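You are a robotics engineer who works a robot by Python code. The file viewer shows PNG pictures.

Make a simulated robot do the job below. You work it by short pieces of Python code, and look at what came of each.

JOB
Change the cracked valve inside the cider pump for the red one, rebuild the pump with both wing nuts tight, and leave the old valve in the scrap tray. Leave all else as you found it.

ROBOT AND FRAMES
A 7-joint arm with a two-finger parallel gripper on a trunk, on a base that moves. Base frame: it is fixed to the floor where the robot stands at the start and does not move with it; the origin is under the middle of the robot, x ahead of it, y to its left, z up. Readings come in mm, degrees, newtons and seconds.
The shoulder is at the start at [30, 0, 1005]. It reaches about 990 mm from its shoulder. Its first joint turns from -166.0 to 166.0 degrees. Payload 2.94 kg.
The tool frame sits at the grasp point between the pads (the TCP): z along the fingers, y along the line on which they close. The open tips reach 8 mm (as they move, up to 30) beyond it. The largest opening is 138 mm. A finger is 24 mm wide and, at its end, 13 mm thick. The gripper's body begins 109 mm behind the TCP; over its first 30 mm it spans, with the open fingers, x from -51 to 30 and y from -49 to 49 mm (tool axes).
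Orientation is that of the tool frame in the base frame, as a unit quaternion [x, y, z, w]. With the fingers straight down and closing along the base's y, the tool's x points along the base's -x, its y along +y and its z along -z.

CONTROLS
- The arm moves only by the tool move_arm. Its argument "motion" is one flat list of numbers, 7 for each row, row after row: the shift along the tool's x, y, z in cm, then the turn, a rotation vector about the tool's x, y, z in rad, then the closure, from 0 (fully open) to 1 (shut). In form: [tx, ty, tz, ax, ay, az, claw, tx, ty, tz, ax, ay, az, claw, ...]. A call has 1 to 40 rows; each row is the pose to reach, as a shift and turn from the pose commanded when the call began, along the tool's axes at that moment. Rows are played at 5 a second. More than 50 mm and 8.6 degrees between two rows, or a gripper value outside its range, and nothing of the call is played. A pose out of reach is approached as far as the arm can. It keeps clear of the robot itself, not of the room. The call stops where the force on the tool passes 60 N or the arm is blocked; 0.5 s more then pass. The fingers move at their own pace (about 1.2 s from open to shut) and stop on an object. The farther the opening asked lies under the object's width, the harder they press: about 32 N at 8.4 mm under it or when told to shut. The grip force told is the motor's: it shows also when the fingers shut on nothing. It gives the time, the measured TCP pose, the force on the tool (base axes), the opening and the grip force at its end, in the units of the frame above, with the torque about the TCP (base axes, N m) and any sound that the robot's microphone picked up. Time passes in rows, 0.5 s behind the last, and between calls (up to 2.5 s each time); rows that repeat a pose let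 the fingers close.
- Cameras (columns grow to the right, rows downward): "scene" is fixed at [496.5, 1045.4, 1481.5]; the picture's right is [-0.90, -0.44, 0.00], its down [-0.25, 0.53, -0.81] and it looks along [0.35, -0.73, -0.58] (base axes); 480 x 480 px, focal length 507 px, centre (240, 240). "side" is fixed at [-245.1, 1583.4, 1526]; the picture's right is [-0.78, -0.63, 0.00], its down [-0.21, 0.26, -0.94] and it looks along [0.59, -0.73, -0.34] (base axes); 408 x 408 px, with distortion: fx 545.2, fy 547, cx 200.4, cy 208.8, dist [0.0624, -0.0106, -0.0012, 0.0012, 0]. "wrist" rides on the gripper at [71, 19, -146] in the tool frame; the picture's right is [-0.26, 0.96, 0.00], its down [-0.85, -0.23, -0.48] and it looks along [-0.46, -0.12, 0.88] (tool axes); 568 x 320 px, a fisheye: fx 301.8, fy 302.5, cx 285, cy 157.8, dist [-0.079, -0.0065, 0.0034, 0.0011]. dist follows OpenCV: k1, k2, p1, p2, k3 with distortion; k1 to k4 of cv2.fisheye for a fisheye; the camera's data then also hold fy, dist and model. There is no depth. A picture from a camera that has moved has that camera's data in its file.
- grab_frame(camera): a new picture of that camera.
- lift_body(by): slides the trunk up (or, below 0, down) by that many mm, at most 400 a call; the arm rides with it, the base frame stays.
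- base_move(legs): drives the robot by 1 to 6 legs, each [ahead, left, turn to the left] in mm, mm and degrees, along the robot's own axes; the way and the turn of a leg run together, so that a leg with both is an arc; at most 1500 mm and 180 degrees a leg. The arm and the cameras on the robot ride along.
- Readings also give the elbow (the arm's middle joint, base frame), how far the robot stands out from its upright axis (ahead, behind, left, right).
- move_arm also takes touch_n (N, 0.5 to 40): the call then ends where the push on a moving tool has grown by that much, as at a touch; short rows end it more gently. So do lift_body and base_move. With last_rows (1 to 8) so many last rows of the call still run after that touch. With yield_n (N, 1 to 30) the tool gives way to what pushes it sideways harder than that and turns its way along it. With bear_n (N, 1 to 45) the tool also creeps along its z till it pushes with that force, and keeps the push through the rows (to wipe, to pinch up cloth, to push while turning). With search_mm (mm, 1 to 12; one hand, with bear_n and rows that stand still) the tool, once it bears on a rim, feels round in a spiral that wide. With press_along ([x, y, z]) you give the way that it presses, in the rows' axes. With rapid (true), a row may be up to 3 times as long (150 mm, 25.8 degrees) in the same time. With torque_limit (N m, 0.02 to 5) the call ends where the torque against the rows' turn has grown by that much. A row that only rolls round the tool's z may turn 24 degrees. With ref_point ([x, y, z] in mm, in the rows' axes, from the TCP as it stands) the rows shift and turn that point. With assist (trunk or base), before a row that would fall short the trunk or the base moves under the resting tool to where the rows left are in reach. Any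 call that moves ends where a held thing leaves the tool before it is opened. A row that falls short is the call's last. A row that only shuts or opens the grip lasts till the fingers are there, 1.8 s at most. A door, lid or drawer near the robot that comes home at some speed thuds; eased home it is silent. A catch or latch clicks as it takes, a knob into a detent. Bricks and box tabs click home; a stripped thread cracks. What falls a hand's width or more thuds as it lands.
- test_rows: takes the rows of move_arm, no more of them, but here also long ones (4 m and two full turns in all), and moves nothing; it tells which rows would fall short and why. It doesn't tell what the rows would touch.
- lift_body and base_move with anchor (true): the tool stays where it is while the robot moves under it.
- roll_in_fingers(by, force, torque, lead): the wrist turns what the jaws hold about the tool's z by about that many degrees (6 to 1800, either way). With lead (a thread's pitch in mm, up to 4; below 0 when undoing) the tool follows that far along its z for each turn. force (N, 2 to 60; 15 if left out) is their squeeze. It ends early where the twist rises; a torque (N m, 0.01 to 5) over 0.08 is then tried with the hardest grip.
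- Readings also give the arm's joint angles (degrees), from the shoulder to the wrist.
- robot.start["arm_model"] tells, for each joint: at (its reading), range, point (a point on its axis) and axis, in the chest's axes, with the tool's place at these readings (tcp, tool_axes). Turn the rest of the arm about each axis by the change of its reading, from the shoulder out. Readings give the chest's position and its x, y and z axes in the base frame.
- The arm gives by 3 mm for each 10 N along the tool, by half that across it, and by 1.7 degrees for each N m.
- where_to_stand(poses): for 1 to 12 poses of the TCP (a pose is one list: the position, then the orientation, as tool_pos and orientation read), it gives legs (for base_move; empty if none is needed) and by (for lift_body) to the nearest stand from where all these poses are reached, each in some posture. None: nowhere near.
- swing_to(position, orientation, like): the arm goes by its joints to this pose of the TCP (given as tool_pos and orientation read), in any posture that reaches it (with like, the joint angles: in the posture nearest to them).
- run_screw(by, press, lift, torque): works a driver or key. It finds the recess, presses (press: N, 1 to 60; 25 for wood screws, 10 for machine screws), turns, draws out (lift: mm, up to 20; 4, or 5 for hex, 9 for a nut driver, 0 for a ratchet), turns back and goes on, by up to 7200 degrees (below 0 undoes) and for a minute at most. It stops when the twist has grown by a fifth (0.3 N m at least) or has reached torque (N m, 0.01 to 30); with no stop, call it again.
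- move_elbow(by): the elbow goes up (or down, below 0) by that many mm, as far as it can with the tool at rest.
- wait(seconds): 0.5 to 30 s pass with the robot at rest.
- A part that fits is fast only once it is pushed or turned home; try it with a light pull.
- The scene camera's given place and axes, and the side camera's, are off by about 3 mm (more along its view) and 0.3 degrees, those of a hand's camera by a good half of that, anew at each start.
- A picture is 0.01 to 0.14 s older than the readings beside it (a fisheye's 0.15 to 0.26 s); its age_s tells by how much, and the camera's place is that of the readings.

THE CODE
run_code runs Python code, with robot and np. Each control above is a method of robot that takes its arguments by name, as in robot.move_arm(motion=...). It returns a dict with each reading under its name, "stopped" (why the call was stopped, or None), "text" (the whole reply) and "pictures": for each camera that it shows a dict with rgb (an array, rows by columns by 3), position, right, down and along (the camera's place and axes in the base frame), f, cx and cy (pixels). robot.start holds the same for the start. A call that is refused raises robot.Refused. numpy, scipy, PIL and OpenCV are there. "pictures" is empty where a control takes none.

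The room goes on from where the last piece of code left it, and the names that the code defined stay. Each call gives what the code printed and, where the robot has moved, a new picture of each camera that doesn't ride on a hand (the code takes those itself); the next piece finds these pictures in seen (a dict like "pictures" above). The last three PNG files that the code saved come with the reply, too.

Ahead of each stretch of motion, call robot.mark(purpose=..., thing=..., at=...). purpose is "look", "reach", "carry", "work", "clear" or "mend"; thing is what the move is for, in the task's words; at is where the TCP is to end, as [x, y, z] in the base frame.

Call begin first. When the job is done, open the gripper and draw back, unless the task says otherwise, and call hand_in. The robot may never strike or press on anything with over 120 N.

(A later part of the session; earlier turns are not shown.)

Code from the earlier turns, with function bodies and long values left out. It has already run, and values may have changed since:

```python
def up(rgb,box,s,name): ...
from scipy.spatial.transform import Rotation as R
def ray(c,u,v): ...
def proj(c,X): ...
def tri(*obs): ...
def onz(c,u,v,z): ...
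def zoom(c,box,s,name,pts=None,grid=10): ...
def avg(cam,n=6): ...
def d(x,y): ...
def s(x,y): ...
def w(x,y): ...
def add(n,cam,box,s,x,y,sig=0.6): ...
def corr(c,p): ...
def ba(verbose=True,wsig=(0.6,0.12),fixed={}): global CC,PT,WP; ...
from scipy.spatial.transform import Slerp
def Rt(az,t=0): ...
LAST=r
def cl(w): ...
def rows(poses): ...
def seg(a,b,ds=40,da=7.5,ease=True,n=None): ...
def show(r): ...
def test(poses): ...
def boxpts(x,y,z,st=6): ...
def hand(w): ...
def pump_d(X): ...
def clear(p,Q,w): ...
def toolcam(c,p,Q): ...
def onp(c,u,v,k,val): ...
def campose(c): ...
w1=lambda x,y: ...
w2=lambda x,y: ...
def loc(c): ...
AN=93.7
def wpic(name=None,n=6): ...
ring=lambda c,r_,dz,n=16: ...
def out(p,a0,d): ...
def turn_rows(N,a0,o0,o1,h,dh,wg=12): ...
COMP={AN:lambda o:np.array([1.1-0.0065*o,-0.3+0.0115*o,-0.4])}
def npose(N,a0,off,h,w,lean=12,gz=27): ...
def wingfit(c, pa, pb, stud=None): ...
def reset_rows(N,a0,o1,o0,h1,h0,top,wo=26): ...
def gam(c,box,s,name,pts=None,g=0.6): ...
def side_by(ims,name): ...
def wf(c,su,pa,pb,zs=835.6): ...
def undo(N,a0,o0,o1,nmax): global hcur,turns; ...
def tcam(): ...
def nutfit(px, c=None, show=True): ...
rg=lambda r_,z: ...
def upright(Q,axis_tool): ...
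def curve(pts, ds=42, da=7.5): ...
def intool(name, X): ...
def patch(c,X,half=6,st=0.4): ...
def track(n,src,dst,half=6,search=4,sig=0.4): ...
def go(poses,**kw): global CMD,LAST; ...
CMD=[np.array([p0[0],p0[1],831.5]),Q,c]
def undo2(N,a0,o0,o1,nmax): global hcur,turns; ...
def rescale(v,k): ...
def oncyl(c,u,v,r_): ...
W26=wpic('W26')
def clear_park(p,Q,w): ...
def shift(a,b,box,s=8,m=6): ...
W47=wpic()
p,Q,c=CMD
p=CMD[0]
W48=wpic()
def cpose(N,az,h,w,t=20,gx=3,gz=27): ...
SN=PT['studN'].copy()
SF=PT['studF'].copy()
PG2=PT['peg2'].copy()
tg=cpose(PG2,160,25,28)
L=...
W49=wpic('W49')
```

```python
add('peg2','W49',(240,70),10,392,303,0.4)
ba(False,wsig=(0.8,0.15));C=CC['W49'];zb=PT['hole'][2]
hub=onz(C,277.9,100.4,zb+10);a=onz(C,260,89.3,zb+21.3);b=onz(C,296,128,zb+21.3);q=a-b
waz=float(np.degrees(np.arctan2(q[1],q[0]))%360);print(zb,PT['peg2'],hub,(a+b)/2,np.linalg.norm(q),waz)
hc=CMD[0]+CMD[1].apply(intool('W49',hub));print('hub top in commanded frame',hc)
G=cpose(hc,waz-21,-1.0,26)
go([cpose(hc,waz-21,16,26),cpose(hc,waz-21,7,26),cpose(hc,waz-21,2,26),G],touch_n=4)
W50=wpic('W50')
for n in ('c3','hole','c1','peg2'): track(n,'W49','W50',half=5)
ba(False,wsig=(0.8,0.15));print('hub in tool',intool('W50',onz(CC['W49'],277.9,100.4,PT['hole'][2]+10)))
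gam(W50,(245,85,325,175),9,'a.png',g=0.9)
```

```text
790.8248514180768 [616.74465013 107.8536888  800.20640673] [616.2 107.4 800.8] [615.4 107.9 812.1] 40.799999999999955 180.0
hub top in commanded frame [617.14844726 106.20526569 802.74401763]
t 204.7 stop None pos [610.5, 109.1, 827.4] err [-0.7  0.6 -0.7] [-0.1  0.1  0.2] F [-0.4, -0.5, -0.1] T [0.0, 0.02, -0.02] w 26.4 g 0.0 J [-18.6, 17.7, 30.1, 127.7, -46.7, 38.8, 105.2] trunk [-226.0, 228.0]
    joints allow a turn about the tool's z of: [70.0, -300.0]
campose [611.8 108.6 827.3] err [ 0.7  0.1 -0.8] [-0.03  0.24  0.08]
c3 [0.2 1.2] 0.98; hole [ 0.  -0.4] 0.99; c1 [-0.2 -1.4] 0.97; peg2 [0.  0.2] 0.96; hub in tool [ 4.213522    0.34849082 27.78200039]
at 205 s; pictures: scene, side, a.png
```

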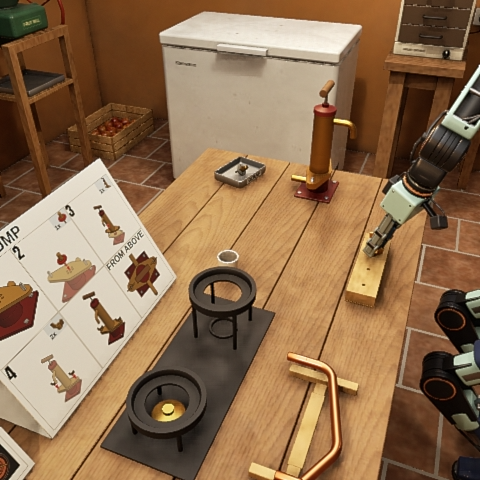

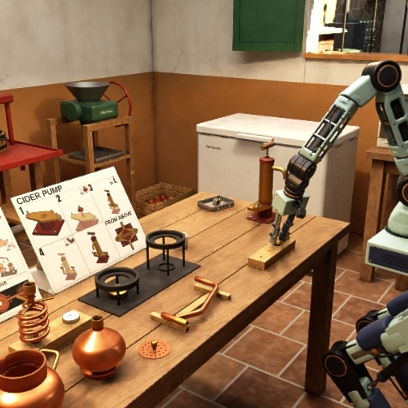

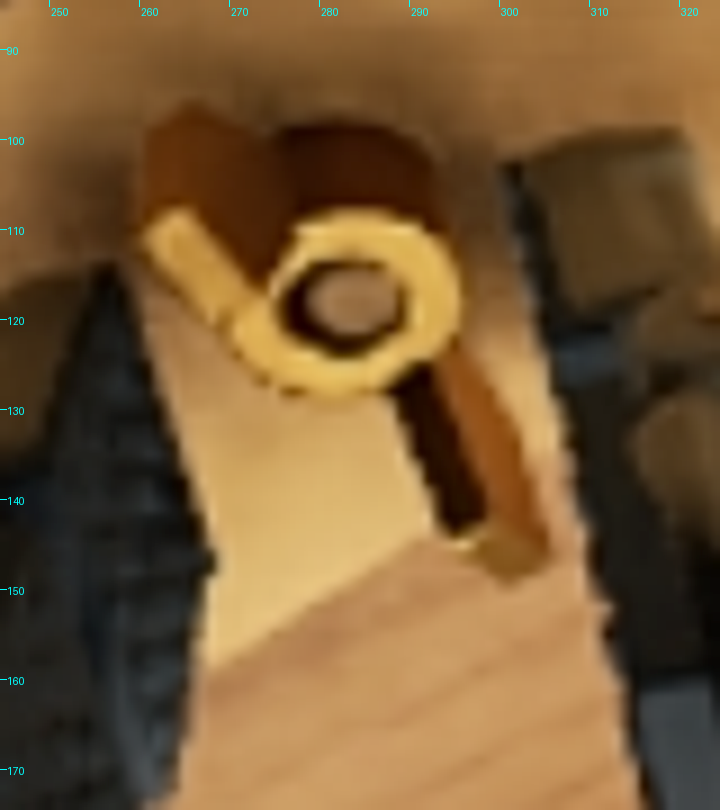

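```python
p,Q,c=CMD
r=go([[p+[-0.5,0.3,-2],Q,c],[p+[-0.7,0.5,-4],Q,c]],touch_n=3)
p,Q,c=CMD
r=go([[p,Q,cl(6)]]*2)
W51=wpic('W51')
for n in ('c3','hole','c1','peg2'): track(n,'W49','W51',half=5)
ba(False,wsig=(0.8,0.15));print('peg in tool',intool('W51',PT['peg2']))
gam(W51,(245,85,325,175),9,'a.png',g=0.9)
```

```text
t 205.5 stop None pos [611.1, 107.7, 822.9] err [ 0.6 -1.3 -1.2] [-0.   0.2  0.1] F [1.0, 0.3, -0.5] T [0.02, 0.0, 0.0] w 26.4 g 0.0 J [-19.1, 18.1, 29.7, 128.0, -47.5, 38.2, 106.2] trunk [-226.0, 228.0]
    joints allow a turn about the tool's z of: [70.0, -300.0]
t 206.2 stop None pos [610.3, 109.9, 823.4] err [-0.2  0.9 -0.7] [0.2 0.1 0.1] F [0.8, 2.7, 0.0] T [0.0, -0.04, 0.02] w 16.2 g 26.5 J [-19.1, 18.1, 29.7, 128.0, -47.6, 38.1, 106.3] trunk [-226.0, 228.0]
    mean force: [0.59, 1.46, -0.2]
    joints allow a turn about the tool's z of: [70.0, -300.0]
campose [610.6 110.7 823.2] err [ 0.1  1.7 -1. ] [0.15 0.1  0.15]
c3 [0.4 1.2] 0.97; hole [0.4 1.2] 0.99; c1 [0.2 1.4] 0.95; peg2 [0.8 0.8] 0.9; peg in tool [ 1.30642766  0.52833846 23.33551511]
at 206 s; pictures: scene, side, a.png
```

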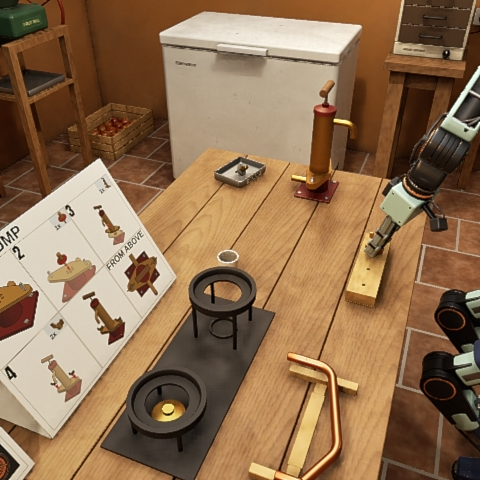

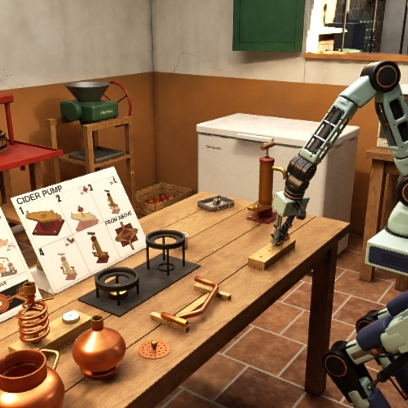

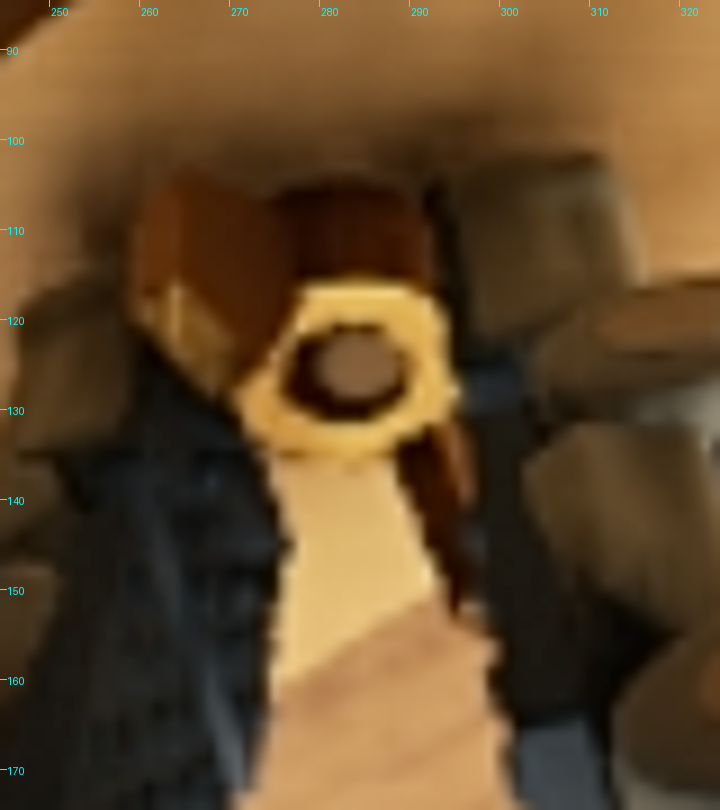

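```python
HT=onp(tcam(),282.9,125.9,2,22.8);QN=CMD[1];UPT=QN.inv().apply([0,0,1]);HB=HT-10*UPT;print(HT,HB)
def hpose(N,az,h,w=6,t=20):
    Q=Rt(az,t);return [N+[0,0,h]-Q.apply(HB),Q,cl(w)]
robot.mark(purpose='carry',thing='near wing nut',at=list(hpose(SN,159,-6)[0]))
p,Q,c=CMD;p=p+[0.2,0.7,0]
L0=[[p+[0,0,d_],Q,c] for d_ in (3,8,15)]
tg=hpose(SN,159,7)
L=curve([L0[-1],[p+[12,-8,45],Q,c],[np.array([745,-25,895.]),Q,c],[tg[0]+[-8,8,12],tg[1],c],tg])
print(len(L),[round(clear(a,b,17)) for a,b,c_ in L])
go(L0+L+[tg])
W52=wpic('W52')
zoom(W52,(0,0,568,320),2,'b.png',grid=50)
gam(W52,(235,65,335,165),9,'a.png',pts=proj(corr(W52,WP),[SN,SN-[0,0,10.5]]),g=0.9)
```

```text
[ 1.2 -0.2 22.8] [ 4.62020143 -0.2        32.19692621]
10 [266, 255, 231, 194, 150, 111, 78, 44, 23, 12]
t 209.3 stop None pos [826.3, -84.8, 875.4] err [ 1.8  0.5 -0.8] [ 0.  -0.2  0.1] F [0.1, -0.3, -0.5] T [0.01, 0.02, -0.02] w 16.2 g 27.5 J [10.5, 25.9, 23.6, 104.0, -33.2, 38.7, 53.9] trunk [-226.0, 228.0]
    joints allow a turn about the tool's z of: [190.0, -250.0]
campose [826.4 -84.  874.8] err [ 1.8  1.3 -1.4] [-0.02 -0.1   0.07]
at 209 s; pictures: scene, side, b.png, a.png
```

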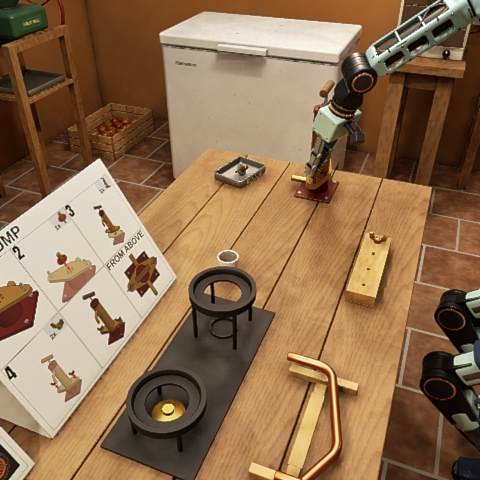

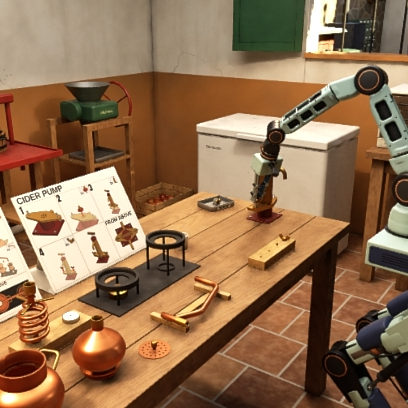

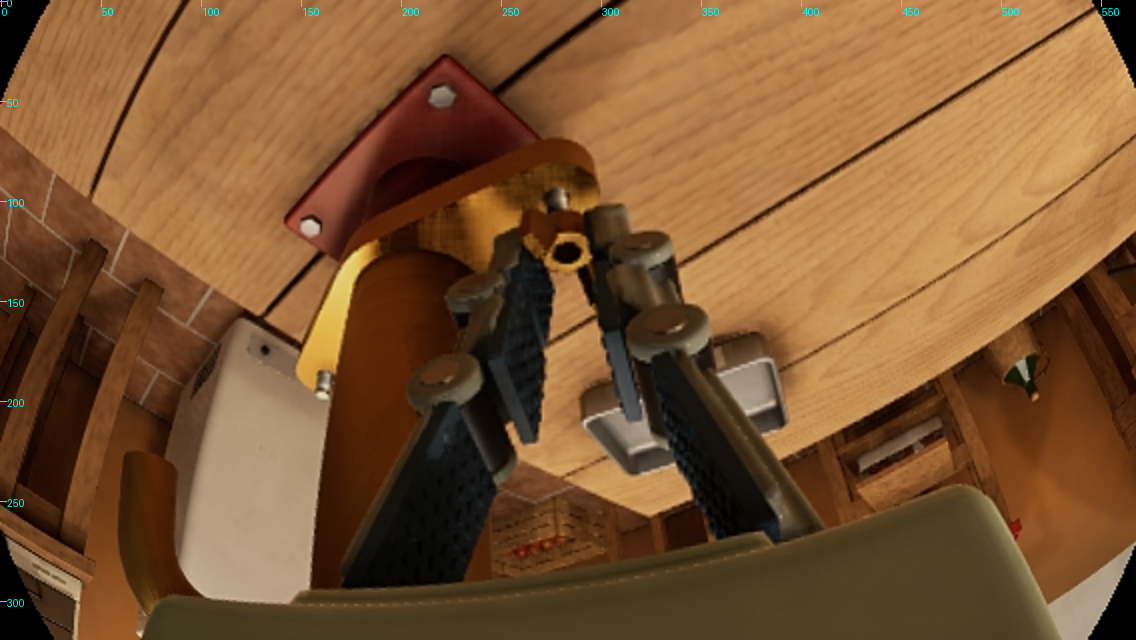

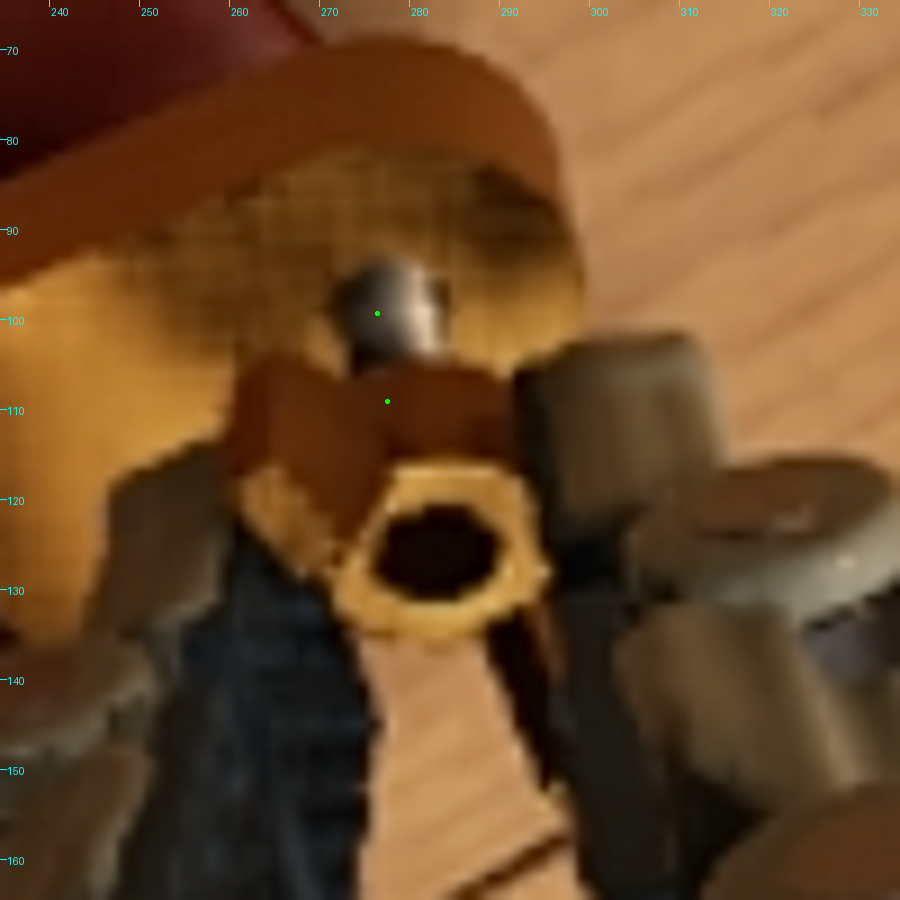

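```python
track('sc2','W31','W52',half=6);track('sc3','W31','W52',half=6)
ba(False,wsig=(0.8,0.15));C=CC['W52'];SN=PT['studN'].copy();print()
foot=onz(C,277.9,98.6,SN[2]-10.3);print('foot',foot,'SN',SN,proj(C,[SN,SN-[0,0,10.3],PT['studF']]))
for X in (SN,np.r_[foot[:2],SN[2]]): print(CMD[1].apply(intool('W52',X)-HB))
side_by([gam(W52,(265,85,295,115),18,None,pts=proj(C,ring(SN,3.4,-10.3)+ring(SN,3.2,-6)),g=0.7),gam(W52,(147,175,177,205),18,None,pts=proj(C,ring(PT['studF'],3.4,-10.3)+ring(PT['studF'],3,0)),g=0.7)],'a.png')
```

```text
sc2 [0.8 0.6] 0.92; sc3 [0.2 0.2] 0.95; 
foot [830.1 -86.9 827.4] SN [830.7566158  -87.79321782 837.65766804] [[278.51417109 109.47978082]
 [277.41024613  99.92834442]
 [160.55080436 196.49377695]]
[-1.43295649 -0.91050035 -5.20714204]
[-2.08864327 -0.01660146 -5.20573041]
at 209 s; pictures: a.png
```

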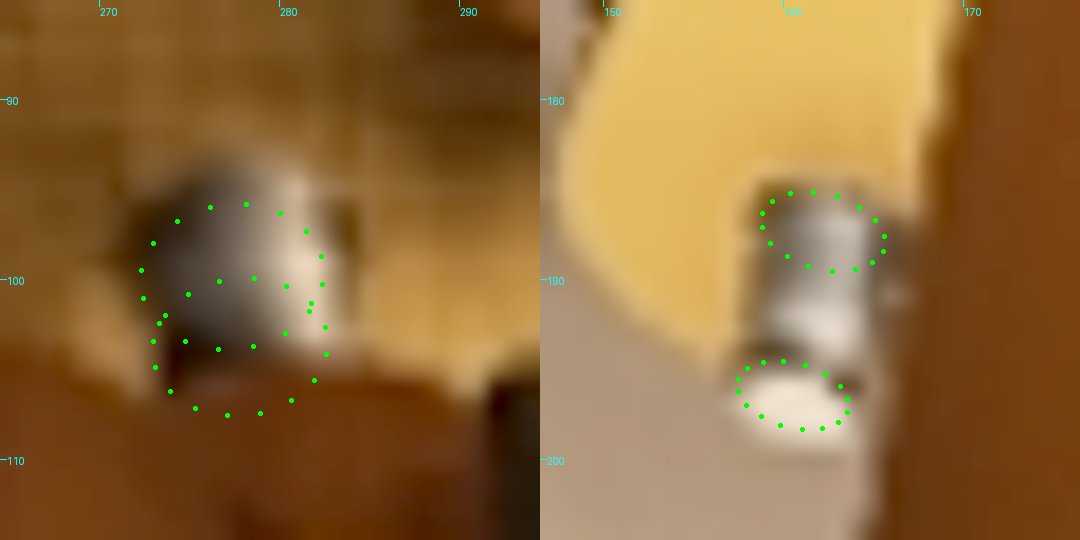

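```python
p,Q,c=CMD;p=p+[-1.0,-0.3,0]
r=go([[p-[0,0,d_],Q,c] for d_ in (1.5,3.5,6,8.5,11,13,15,17)],touch_n=3)
W53=wpic('W53')
track('sc2','W31','W53',half=6);track('sc3','W31','W53',half=6);track('studF','W31','W53',half=3)
ba(False,wsig=(0.8,0.15));print(CMD[1].apply(intool('W53',PT['studN'])-HB))
side_by([gam(c_,(250,80,315,150),8,None,g=0.7) for c_ in (W52,W53)],'a.png')
```

```text
t 211.1 stop stopped in row 7: the force on the tool changed by as much as was asked; the commanded pose now lies on the row's line, as far along as the tool got pos [824.7, -85.8, 865.2] err [ 1.2 -0.2 -0. ] [-0.  -0.4  0.2] F [0.8, 0.5, 0.1] T [0.03, -0.07, 0.03] w 16.2 g 27.1 J [9.9, 26.4, 22.8, 105.2, -34.2, 36.9, 55.0] trunk [-226.0, 228.0]
    joints allow a turn about the tool's z of: [190.0, -250.0]
    stopped in row 7: the force on the tool changed by as much as was asked; the commanded pose now lies on the row's line, as far along as the tool got
campose [824.6 -86.4 864.3] err [ 1.1 -0.9 -0.9] [ 0.04 -0.22  0.2 ]
sc2 [ 0.2 -1.2] 0.95; sc3 [-0.4 -1.4] 0.96; studF [ 0.  -2.4] 0.94; [-0.3004916   0.23884686  5.51987939]
at 211 s; pictures: scene, side, a.png
```

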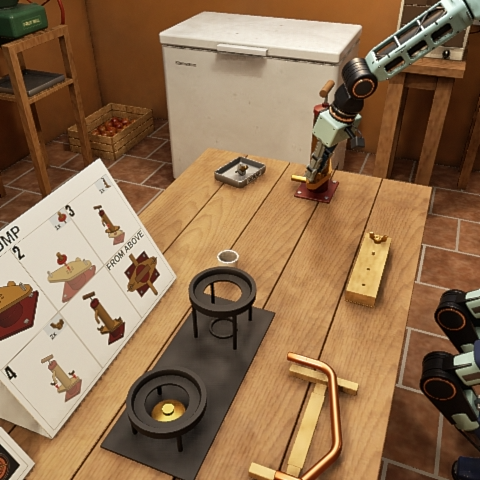

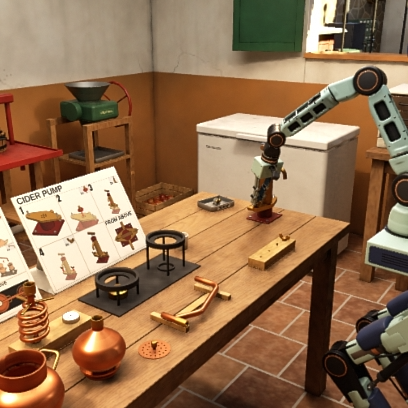

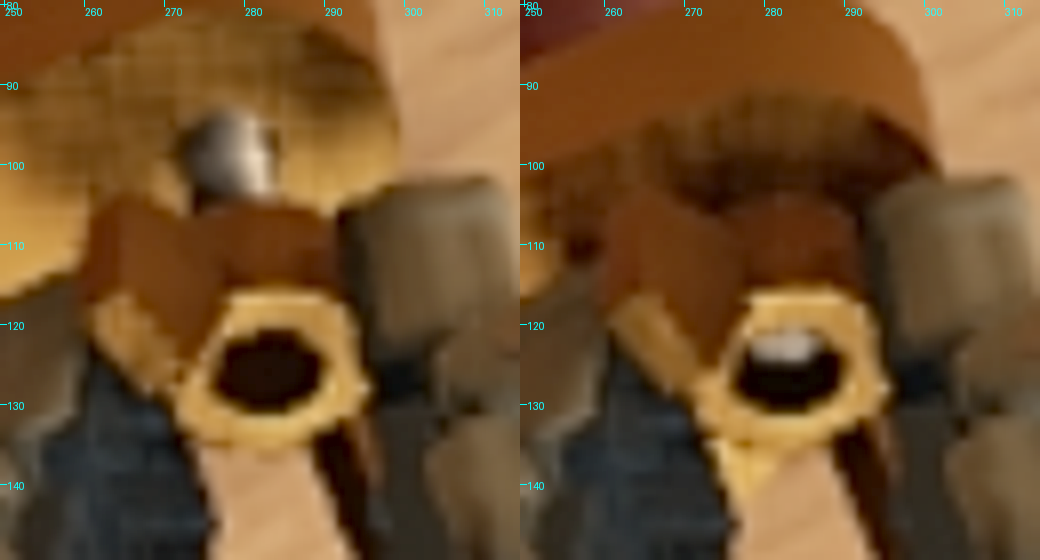

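```python
A0=CMD[0]+CMD[1].apply(HB)+[-0.2,0.15,0];print(A0)
azs=[159,155,149]+list(np.linspace(141.5,37,15))+[32,30]
L=[hpose(A0,a,-1.8-(159-a)/360) for a in azs]
print([round(clear(a,b,17)) for a,b,c_ in L]);test(L)
robot.mark(purpose='work',thing='near wing nut',at=list(L[-1][0]))
r=go(L,torque_limit=0.4)
W54=wpic()
side_by([gam(c_,(250,80,315,170),7,None,g=0.7) for c_ in (W53,W54)],'a.png')
```

```text
[829.50038148 -87.98313405 833.3724439 ]
[12, 13, 16, 18, 20, 21, 24, 26, 28, 30, 29, 27, 25, 22, 20, 19, 17, 14, 12, 12]
every row is in reach
t 215.3 stop None pos [836.9, -85.8, 863.7] err [ 1.5 -1.   0.7] [ 0.  -0.1  0. ] F [4.0, -0.6, -3.3] T [-0.01, 0.01, 0.06] w 16.2 g 27.3 J [-8.5, 53.2, -2.5, 54.5, -5.9, 90.6, 157.2] trunk [-226.0, 228.0]
    joints allow a turn about the tool's z of: [20.0, -350.0]
campose [835.8 -85.  863.5] err [ 0.4 -0.2  0.4] [ 0.04 -0.21 -0.03]
at 215 s; pictures: scene, side, a.png
```

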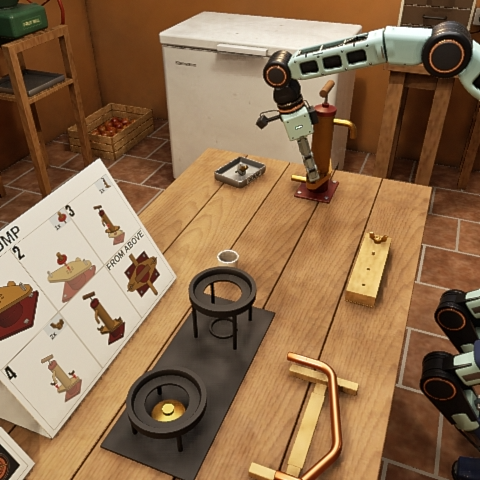

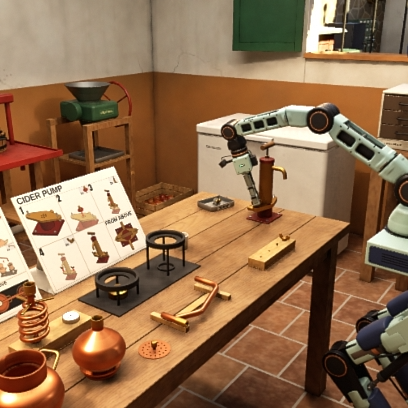

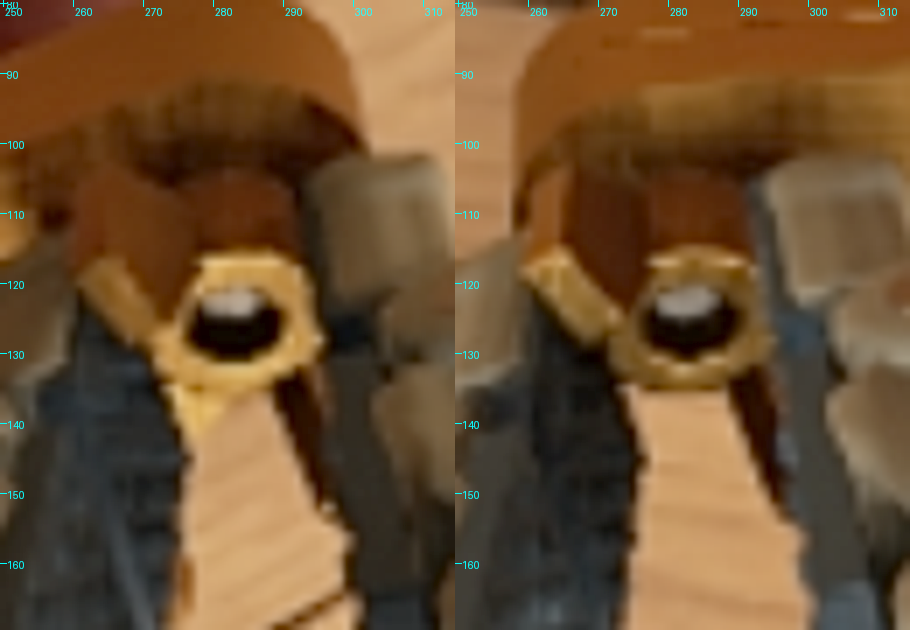

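```python
p,Q,c=CMD
r=go([[p+[0.6,0,2.5],Q,c]]*2)
W55=wpic()
side_by([gam(c_,(250,80,315,170),7,None,g=0.7) for c_ in (W54,W55)],'a.png')
```

```text
t 215.8 stop None pos [837.0, -85.8, 863.7] err [ 1.  -1.  -1.8] [ 0.1 -0.1 -0.1] F [-0.7, 1.3, -7.3] T [-0.01, -0.07, 0.0] w 16.2 g 27.2 J [-8.4, 53.3, -2.5, 54.2, -5.8, 90.8, 157.2] trunk [-226.0, 228.0]
    joints allow a turn about the tool's z of: [20.0, -350.0]
campose [835.8 -85.1 863.4] err [-0.2 -0.3 -2.1] [ 0.08 -0.11 -0.1 ]
at 216 s; pictures: scene, side, a.png
```

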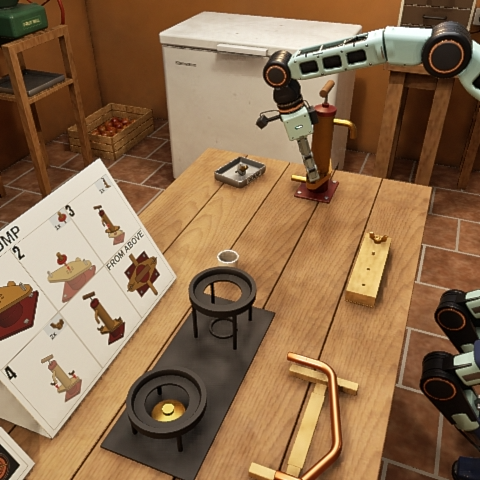

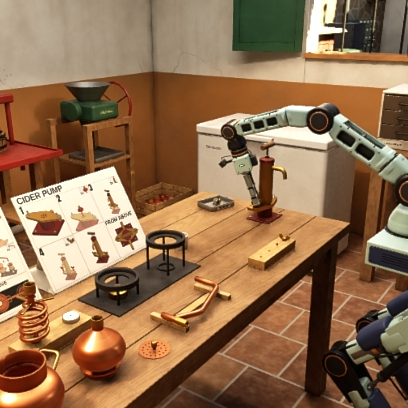

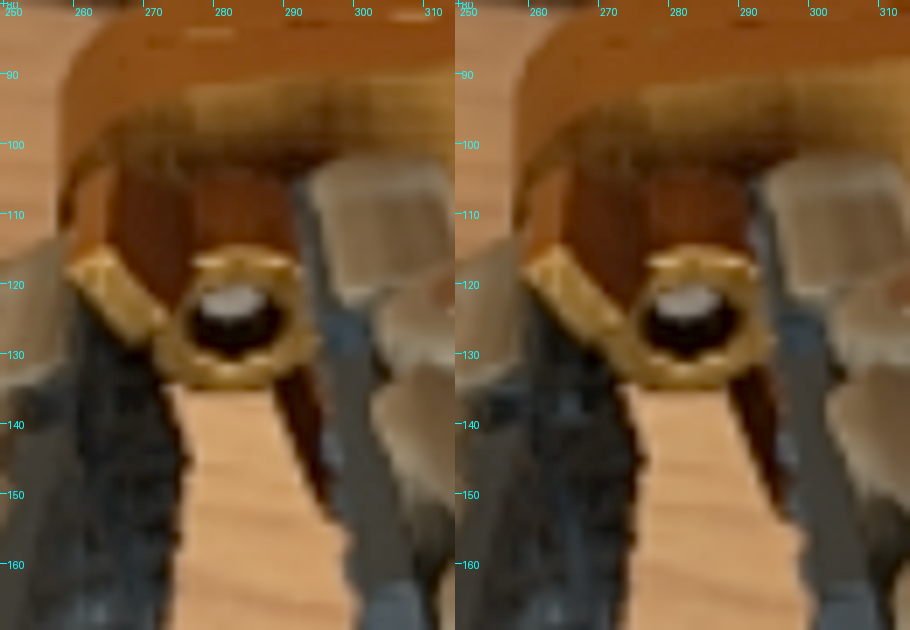

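```python
NN=np.array([830.2,-88.0,836.3]);turns=0.36
p,Q,c=CMD
def switch_rows(N,a0,o1,o0,rise,h0):
    p,Q,c=CMD;p=p-[0,0,2.5];top=21.5+rise
    L=[[p,Q,cl(26)],[p+[0,0,11],Q,cl(26)]]
    up=[p+[0,0,23],Q,cl(26)];L.append(up)
    sg=np.sign(o0-o1)
    b=out(npose(N,a0,o1+sg*8,top,26),a0,5)
    L+=seg(up,b,ease=False,da=8)
    n=int(np.ceil((abs(o0-o1)-13)/23.5))
    L+=[out(npose(N,a0,o,top,26),a0,5) for o in np.linspace(o1+sg*8,o0-sg*5,n+1)[1:]]
    L+=[out(npose(N,a0,o0,top-9,26),a0,1),npose(N,a0,o0,h0+5,26),npose(N,a0,o0,h0,26)]
    return L
rise=4-turns;h0=-5.5+rise
L=switch_rows(NN,AN,-64,116,rise,h0)
print([round(clear(a,b,26)) for a,b,c_ in L],[round((l[0]+l[1].apply([0,0,29.5]))[2]) for l in L])
r=go(L)
W56=wpic()
gam(W56,(245,85,325,180),9,'a.png',g=0.8)
```

```text
[9, 9, 9, 7, 13, 12, 10, 15, 17, 9, 14, 13, 18, 14, 9, 10, 10] [835, 846, 858, 858, 859, 859, 859, 859, 859, 859, 859, 859, 859, 859, 850, 837, 832]
t 219.7 stop None pos [828.8, -83.6, 862.5] err [-0.7 -0.2  1.3] [ 0.  -0.3 -0.1] F [0.4, -0.6, 0.3] T [0.01, -0.04, -0.02] w 26.0 g 0.1 J [10.9, 40.7, 31.4, 82.9, -34.8, 67.4, 0.1] trunk [-226.0, 228.0]
    joints allow a turn about the tool's z of: [230.0, -190.0]
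campose [830.3 -85.6 861.6] err [ 0.8 -2.2  0.3] [-0.1  -0.16 -0.06]
at 220 s; pictures: scene, side, a.png
```

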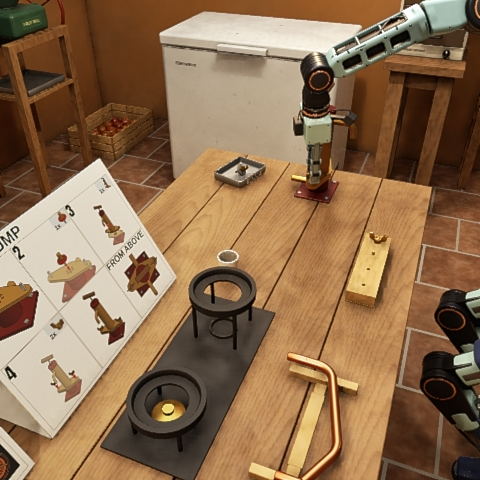

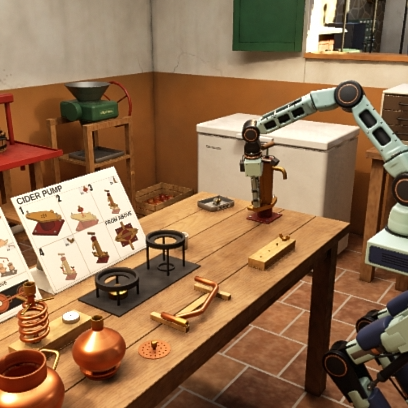

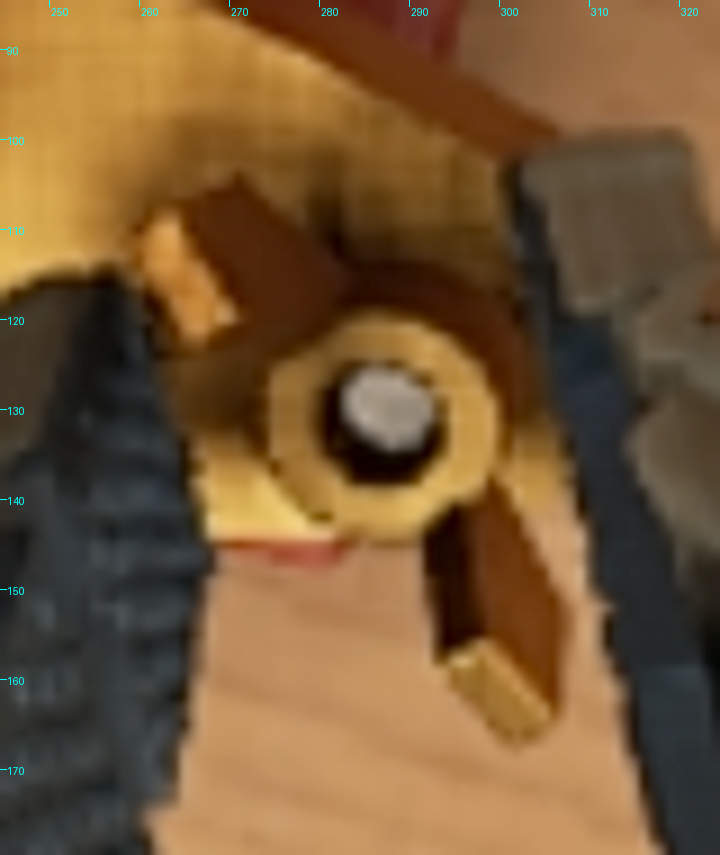

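```python
COMP[AN]=lambda o:np.array([1.2,-0.7,0.0])
r=go(turn_rows(NN,AN,116,-64,h0,1.5),torque_limit=0.4);turns+=0.5;hcur=h0+1.5
pics=[avg('wrist',3)]
def tighten(N,a0,o0,o1,nmax):
    global turns,hcur
    pics=[]
    for i in range(nmax):
        rise=max(4-turns,0);h0=max(-5.5+rise,-3.8)
        r=go(reset_rows(N,a0,o1,o0,hcur,h0,21.5+rise)+turn_rows(N,a0,o0,o1,h0,1.5));turns+=0.5;hcur=h0+1.5
        pics.append(avg('wrist',3));print('turns',turns)
        if r['stopped'] or r['gripper_width']<15.8 or r['gripper_width']>17.8 or np.linalg.norm(r['contact_force'])>10 or abs(r['torque'][2])>0.2: break
    return pics
if not r['stopped'] and 15.8<r['gripper_width']<17.8 and np.linalg.norm(r['contact_force'])<10: pics+=tighten(NN,AN,116,-64,1)
side_by([gam(c,(255,95,310,172),8,None) for c in pics],'a.png')
```

```text
t 222.0 stop None pos [830.5, -83.1, 863.3] err [ 1.9 -1.4  1. ] [ 0.5 -0.2 -0.6] F [5.1, -0.4, -0.5] T [0.05, -0.04, 0.06] w 16.9 g 13.7 J [-13.0, 37.2, -5.1, 82.5, -9.8, 61.6, 164.1] trunk [-226.0, 228.0]
    joints allow a turn about the tool's z of: [50.0, -360.0]
t 228.4 stop None pos [830.0, -83.4, 863.0] err [ 1.4 -1.7  1.2] [ 0.1  0.2 -0.1] F [2.4, -2.5, -1.7] T [0.09, 0.06, 0.04] w 16.9 g 14.7 J [-15.0, 37.6, -8.1, 82.2, -7.8, 61.9, 162.3] trunk [-226.0, 228.0]
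    joints allow a turn about the tool's z of: [50.0, -360.0]
turns 1.3599999999999999
at 228 s; pictures: scene, side, a.png
```

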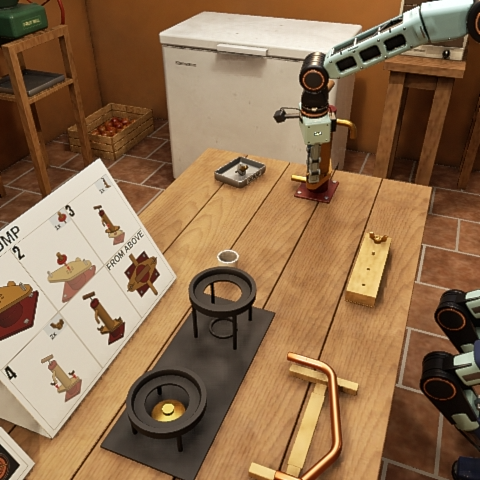

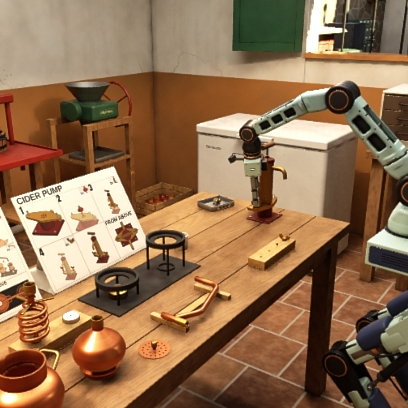

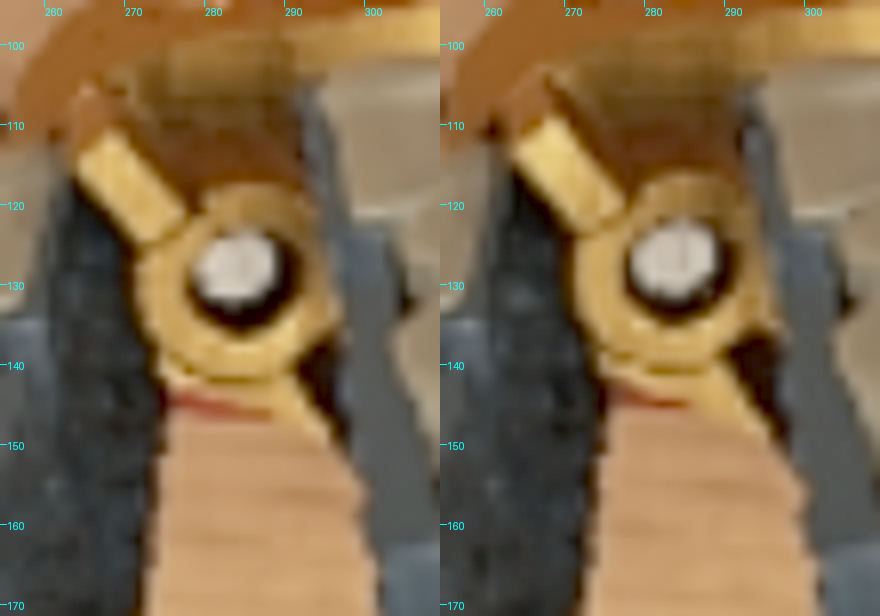

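```python
NN=NN+[0.4,-0.2,0]
pics=tighten(NN,AN,116,-64,4)
side_by([gam(c,(255,95,310,172),5,None) for c in pics],'a.png')
```

```text
t 234.3 stop None pos [830.8, -81.6, 861.8] err [1.8 0.3 0.5] [ 0.2 -0.2  0.3] F [3.7, -1.6, -1.4] T [0.05, 0.04, 0.02] w 16.4 g 14.2 J [-15.4, 37.2, -8.7, 82.9, -7.5, 61.0, 162.0] trunk [-226.0, 228.0]
    joints allow a turn about the tool's z of: [50.0, -360.0]
turns 1.8599999999999999
t 240.6 stop None pos [831.3, -80.6, 859.5] err [ 2.3  1.3 -1.3] [ 0.1 -0.1  0. ] F [4.3, -2.6, -0.7] T [0.1, -0.04, 0.05] w 16.6 g 15.0 J [-16.7, 37.6, -10.6, 82.7, -6.3, 61.0, 161.3] trunk [-226.0, 228.0]
    joints allow a turn about the tool's z of: [50.0, -360.0]
turns 2.36
t 247.0 stop None pos [831.1, -81.2, 861.1] err [2.1 0.7 0.7] [ 0.3  0.1 -0. ] F [2.7, -2.3, -0.4] T [0.0, 0.07, 0.02] w 16.4 g 13.1 J [-18.8, 37.9, -13.9, 82.6, -3.9, 61.0, 159.7] trunk [-226.0, 228.0]
    joints allow a turn about the tool's z of: [50.0, -360.0]
turns 2.86
t 253.0 stop None pos [831.2, -81.1, 861.0] err [2.2 0.8 0.6] [ 0.2 -0.3  0.1] F [4.3, -1.9, 0.5] T [-0.03, -0.06, 0.04] w 16.4 g 14.9 J [-18.9, 37.7, -13.9, 83.0, -3.9, 60.6, 159.8] trunk [-226.0, 228.0]
    joints allow a turn about the tool's z of: [50.0, -360.0]
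turns 3.36
at 253 s; pictures: scene, side, a.png
```

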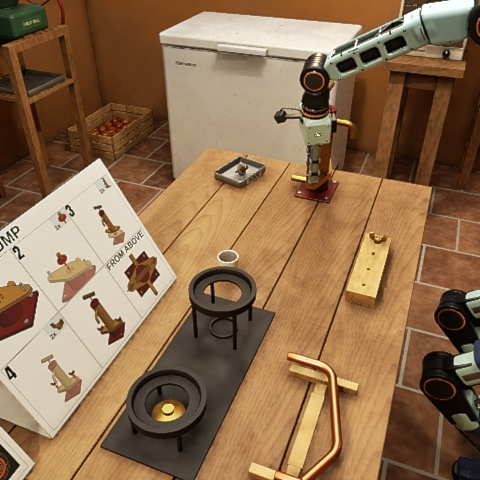

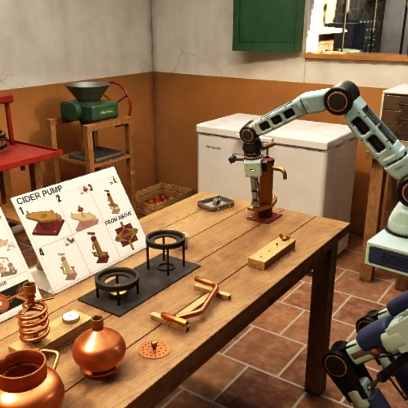

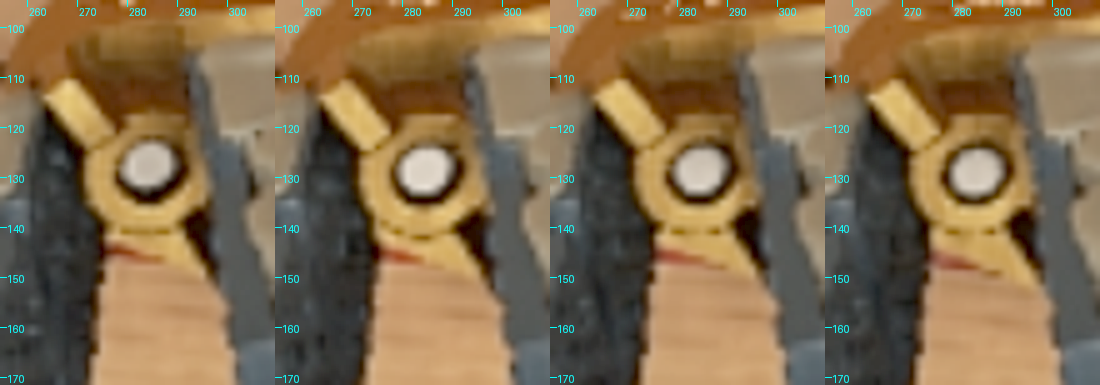

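```python
h0=-3.8
r=go(reset_rows(NN,AN,-64,116,hcur,h0,22)+[npose(NN,AN,116,h0,11)])
L=[npose(NN,AN,o,h0+1.5*(116-o)/180,11) for o in np.linspace(116,-64,13)[1:]]
r=go(L,torque_limit=0.22)
def offs(a0,lean=12):
    return -np.degrees((Rt(a0,lean).inv()*CMD[1]).as_rotvec()[2])
print('offset',offs(AN))
W57=wpic()
gam(W57,(245,85,325,180),8,'a.png',g=0.8)
```

```text
t 257.5 stop None pos [830.5, -83.0, 860.6] err [ 1.5 -1.1  1.7] [ 0.   0.2 -0.1] F [0.1, -2.9, 1.0] T [0.05, 0.01, -0.03] w 16.9 g 18.6 J [4.4, 39.1, 21.5, 82.5, -27.9, 65.4, -4.0] trunk [-226.0, 228.0]
    joints allow a turn about the tool's z of: [230.0, -190.0]
t 260.3 stop None pos [831.9, -81.6, 860.7] err [2.9 0.3 0.3] [-0.1 -0.4 -0.1] F [4.4, -1.8, 0.3] T [0.03, -0.04, 0.06] w 16.3 g 17.5 J [-21.0, 38.0, -16.9, 82.9, -2.0, 60.6, 158.6] trunk [-226.0, 228.0]
    joints allow a turn about the tool's z of: [50.0, -360.0]
offset -63.999999999999986
campose [830.  -82.4 861.9] err [ 0.9 -0.5  1.5] [-0.02 -0.44 -0.06]
at 260 s; pictures: scene, side, a.png
```

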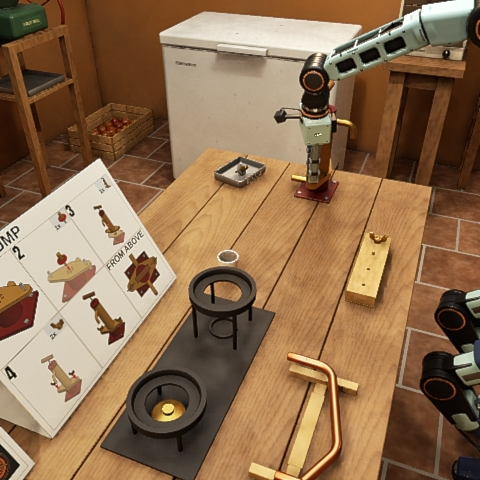

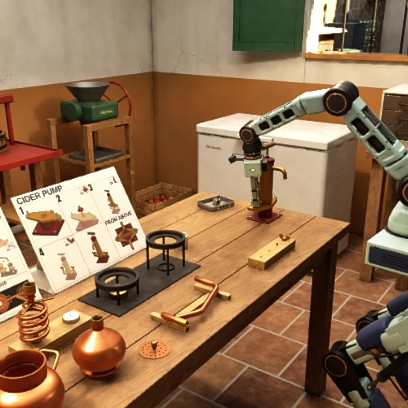

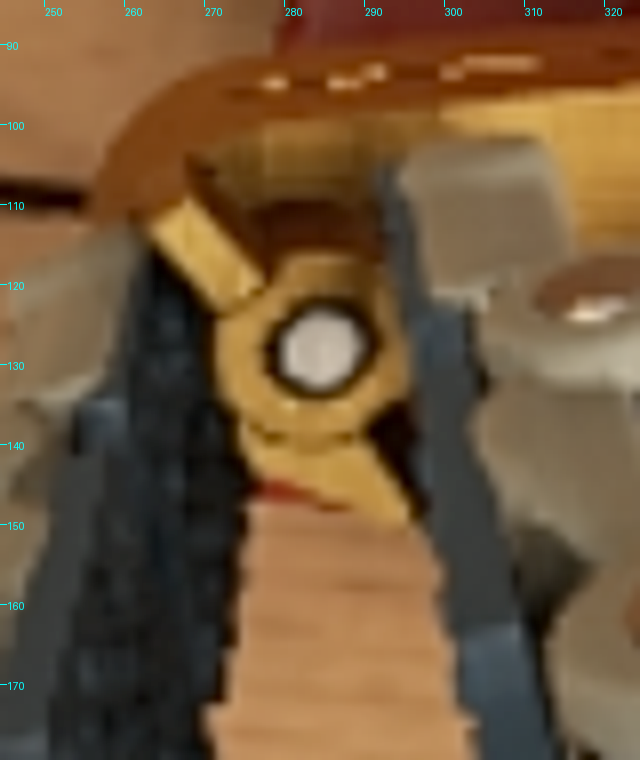

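```python
turns+=0.5
r=go(reset_rows(NN,AN,-64,116,h0+1.5,h0,22)+[npose(NN,AN,116,h0,11)])
L=[npose(NN,AN,o,h0+1.5*(116-o)/180,11) for o in np.linspace(116,-64,17)[1:]]
r=go(L,torque_limit=0.22)
print('offset',offs(AN))
W58=wpic()
gam(W58,(245,85,325,180),8,'a.png',g=0.8)
```

```text
t 264.6 stop None pos [830.0, -83.6, 859.0] err [ 1.  -1.7  0.1] [-0.  -0.  -0.1] F [-0.2, -1.4, 0.4] T [0.03, -0.01, -0.05] w 16.9 g 17.2 J [2.9, 38.6, 19.2, 82.7, -26.5, 64.7, -4.9] trunk [-226.0, 228.0]
    joints allow a turn about the tool's z of: [230.0, -190.0]
t 266.8 stop stopped in row 8: the torque grew by the amount asked; the commanded pose is now the measured one pos [831.2, -83.3, 861.3] err [ 2.2 -1.4  1.7] [ 0.6 -0.9  0.2] F [0.3, -1.1, -0.4] T [0.07, -0.08, -0.07] w 16.5 g 15.8 J [-6.9, 36.6, 3.7, 83.6, -15.6, 60.9, 66.3] trunk [-226.0, 228.0]
    joints allow a turn about the tool's z of: [150.0, -260.0]
    stopped in row 8: the torque grew by the amount asked; the commanded pose is now the measured one
offset 37.25000000000002
campose [829.5 -82.4 860.2] err [ 0.5 -0.5  0.6] [ 0.68 -0.82  0.13]
at 267 s; pictures: scene, side, a.png
```

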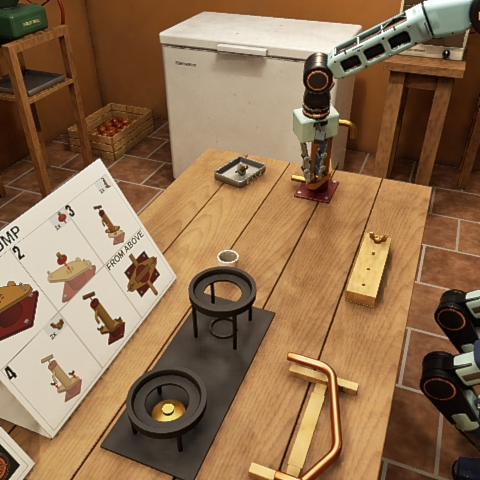

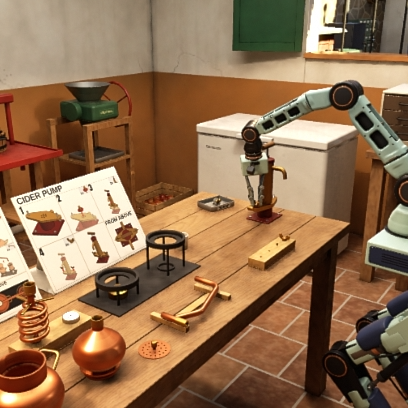

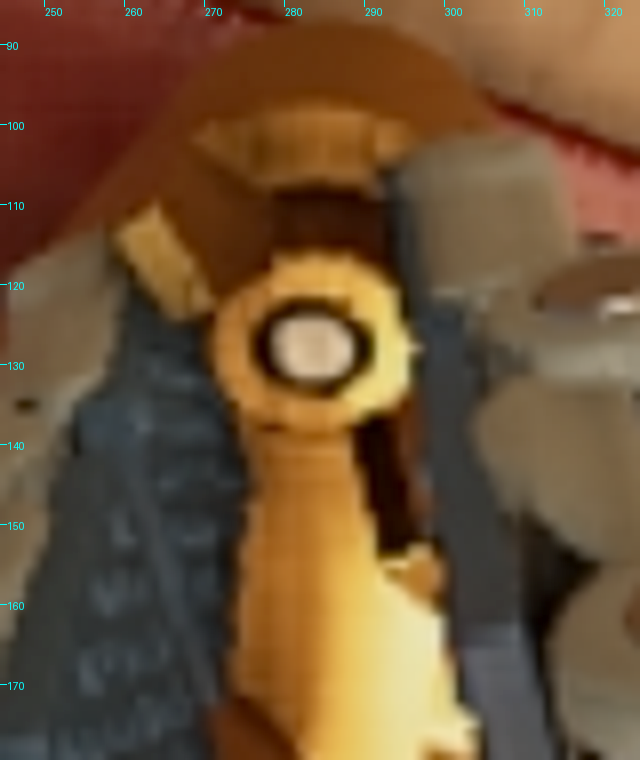

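```python
def resync(c):
    global CMD
    p,Q=campose(c);Qm=R.from_quat(LAST['orientation'])
    CMD=[(p+np.array(LAST['tool_pos']))/2,Slerp([0,1],R.concatenate([Q,Qm]))(0.5),CMD[2]]
resync(W58)
def roll(deg,w=0,n=3,hold=1,**kw):
    p,Q,c=CMD
    L=[[p,Q*R.from_euler('z',deg*(i+1)/n,degrees=True),cl(w)] for i in range(n)]
    return go(L+[L[-1]]*hold,**kw)
go([[CMD[0],CMD[1],cl(0)]])
r=roll(8,torque_limit=0.9)
W59=wpic()
side_by([gam(c,(250,95,310,172),8,None,g=0.8) for c in (W58,W59)],'a.png')
```

```text
t 267.1 stop None pos [831.3, -83.3, 861.3] err [ 0.9 -0.5  0.5] [ 0.1  0.2 -0.1] F [0.2, 0.5, -0.2] T [0.1, -0.11, 0.0] w 16.5 g 31.4 J [-6.9, 36.9, 3.7, 83.3, -15.6, 61.4, 66.2] trunk [-226.0, 228.0]
    mean force: [0.1, -0.36, 0.04]
    joints allow a turn about the tool's z of: [150.0, -260.0]
t 268.2 stop None pos [830.4, -82.6, 861.3] err [0.  0.2 0.5] [0.3 0.  0.7] F [0.3, -2.3, 2.4] T [0.32, -0.11, 0.38] w 16.5 g 31.8 J [-7.7, 36.4, 2.1, 83.9, -14.2, 60.4, 72.6] trunk [-226.0, 228.0]
    joints allow a turn about the tool's z of: [140.0, -270.0]
campose [831.2 -84.4 861.8] err [ 0.8 -1.6  1. ] [ 0.46 -0.03  0.81]
at 268 s; pictures: scene, side, a.png
```

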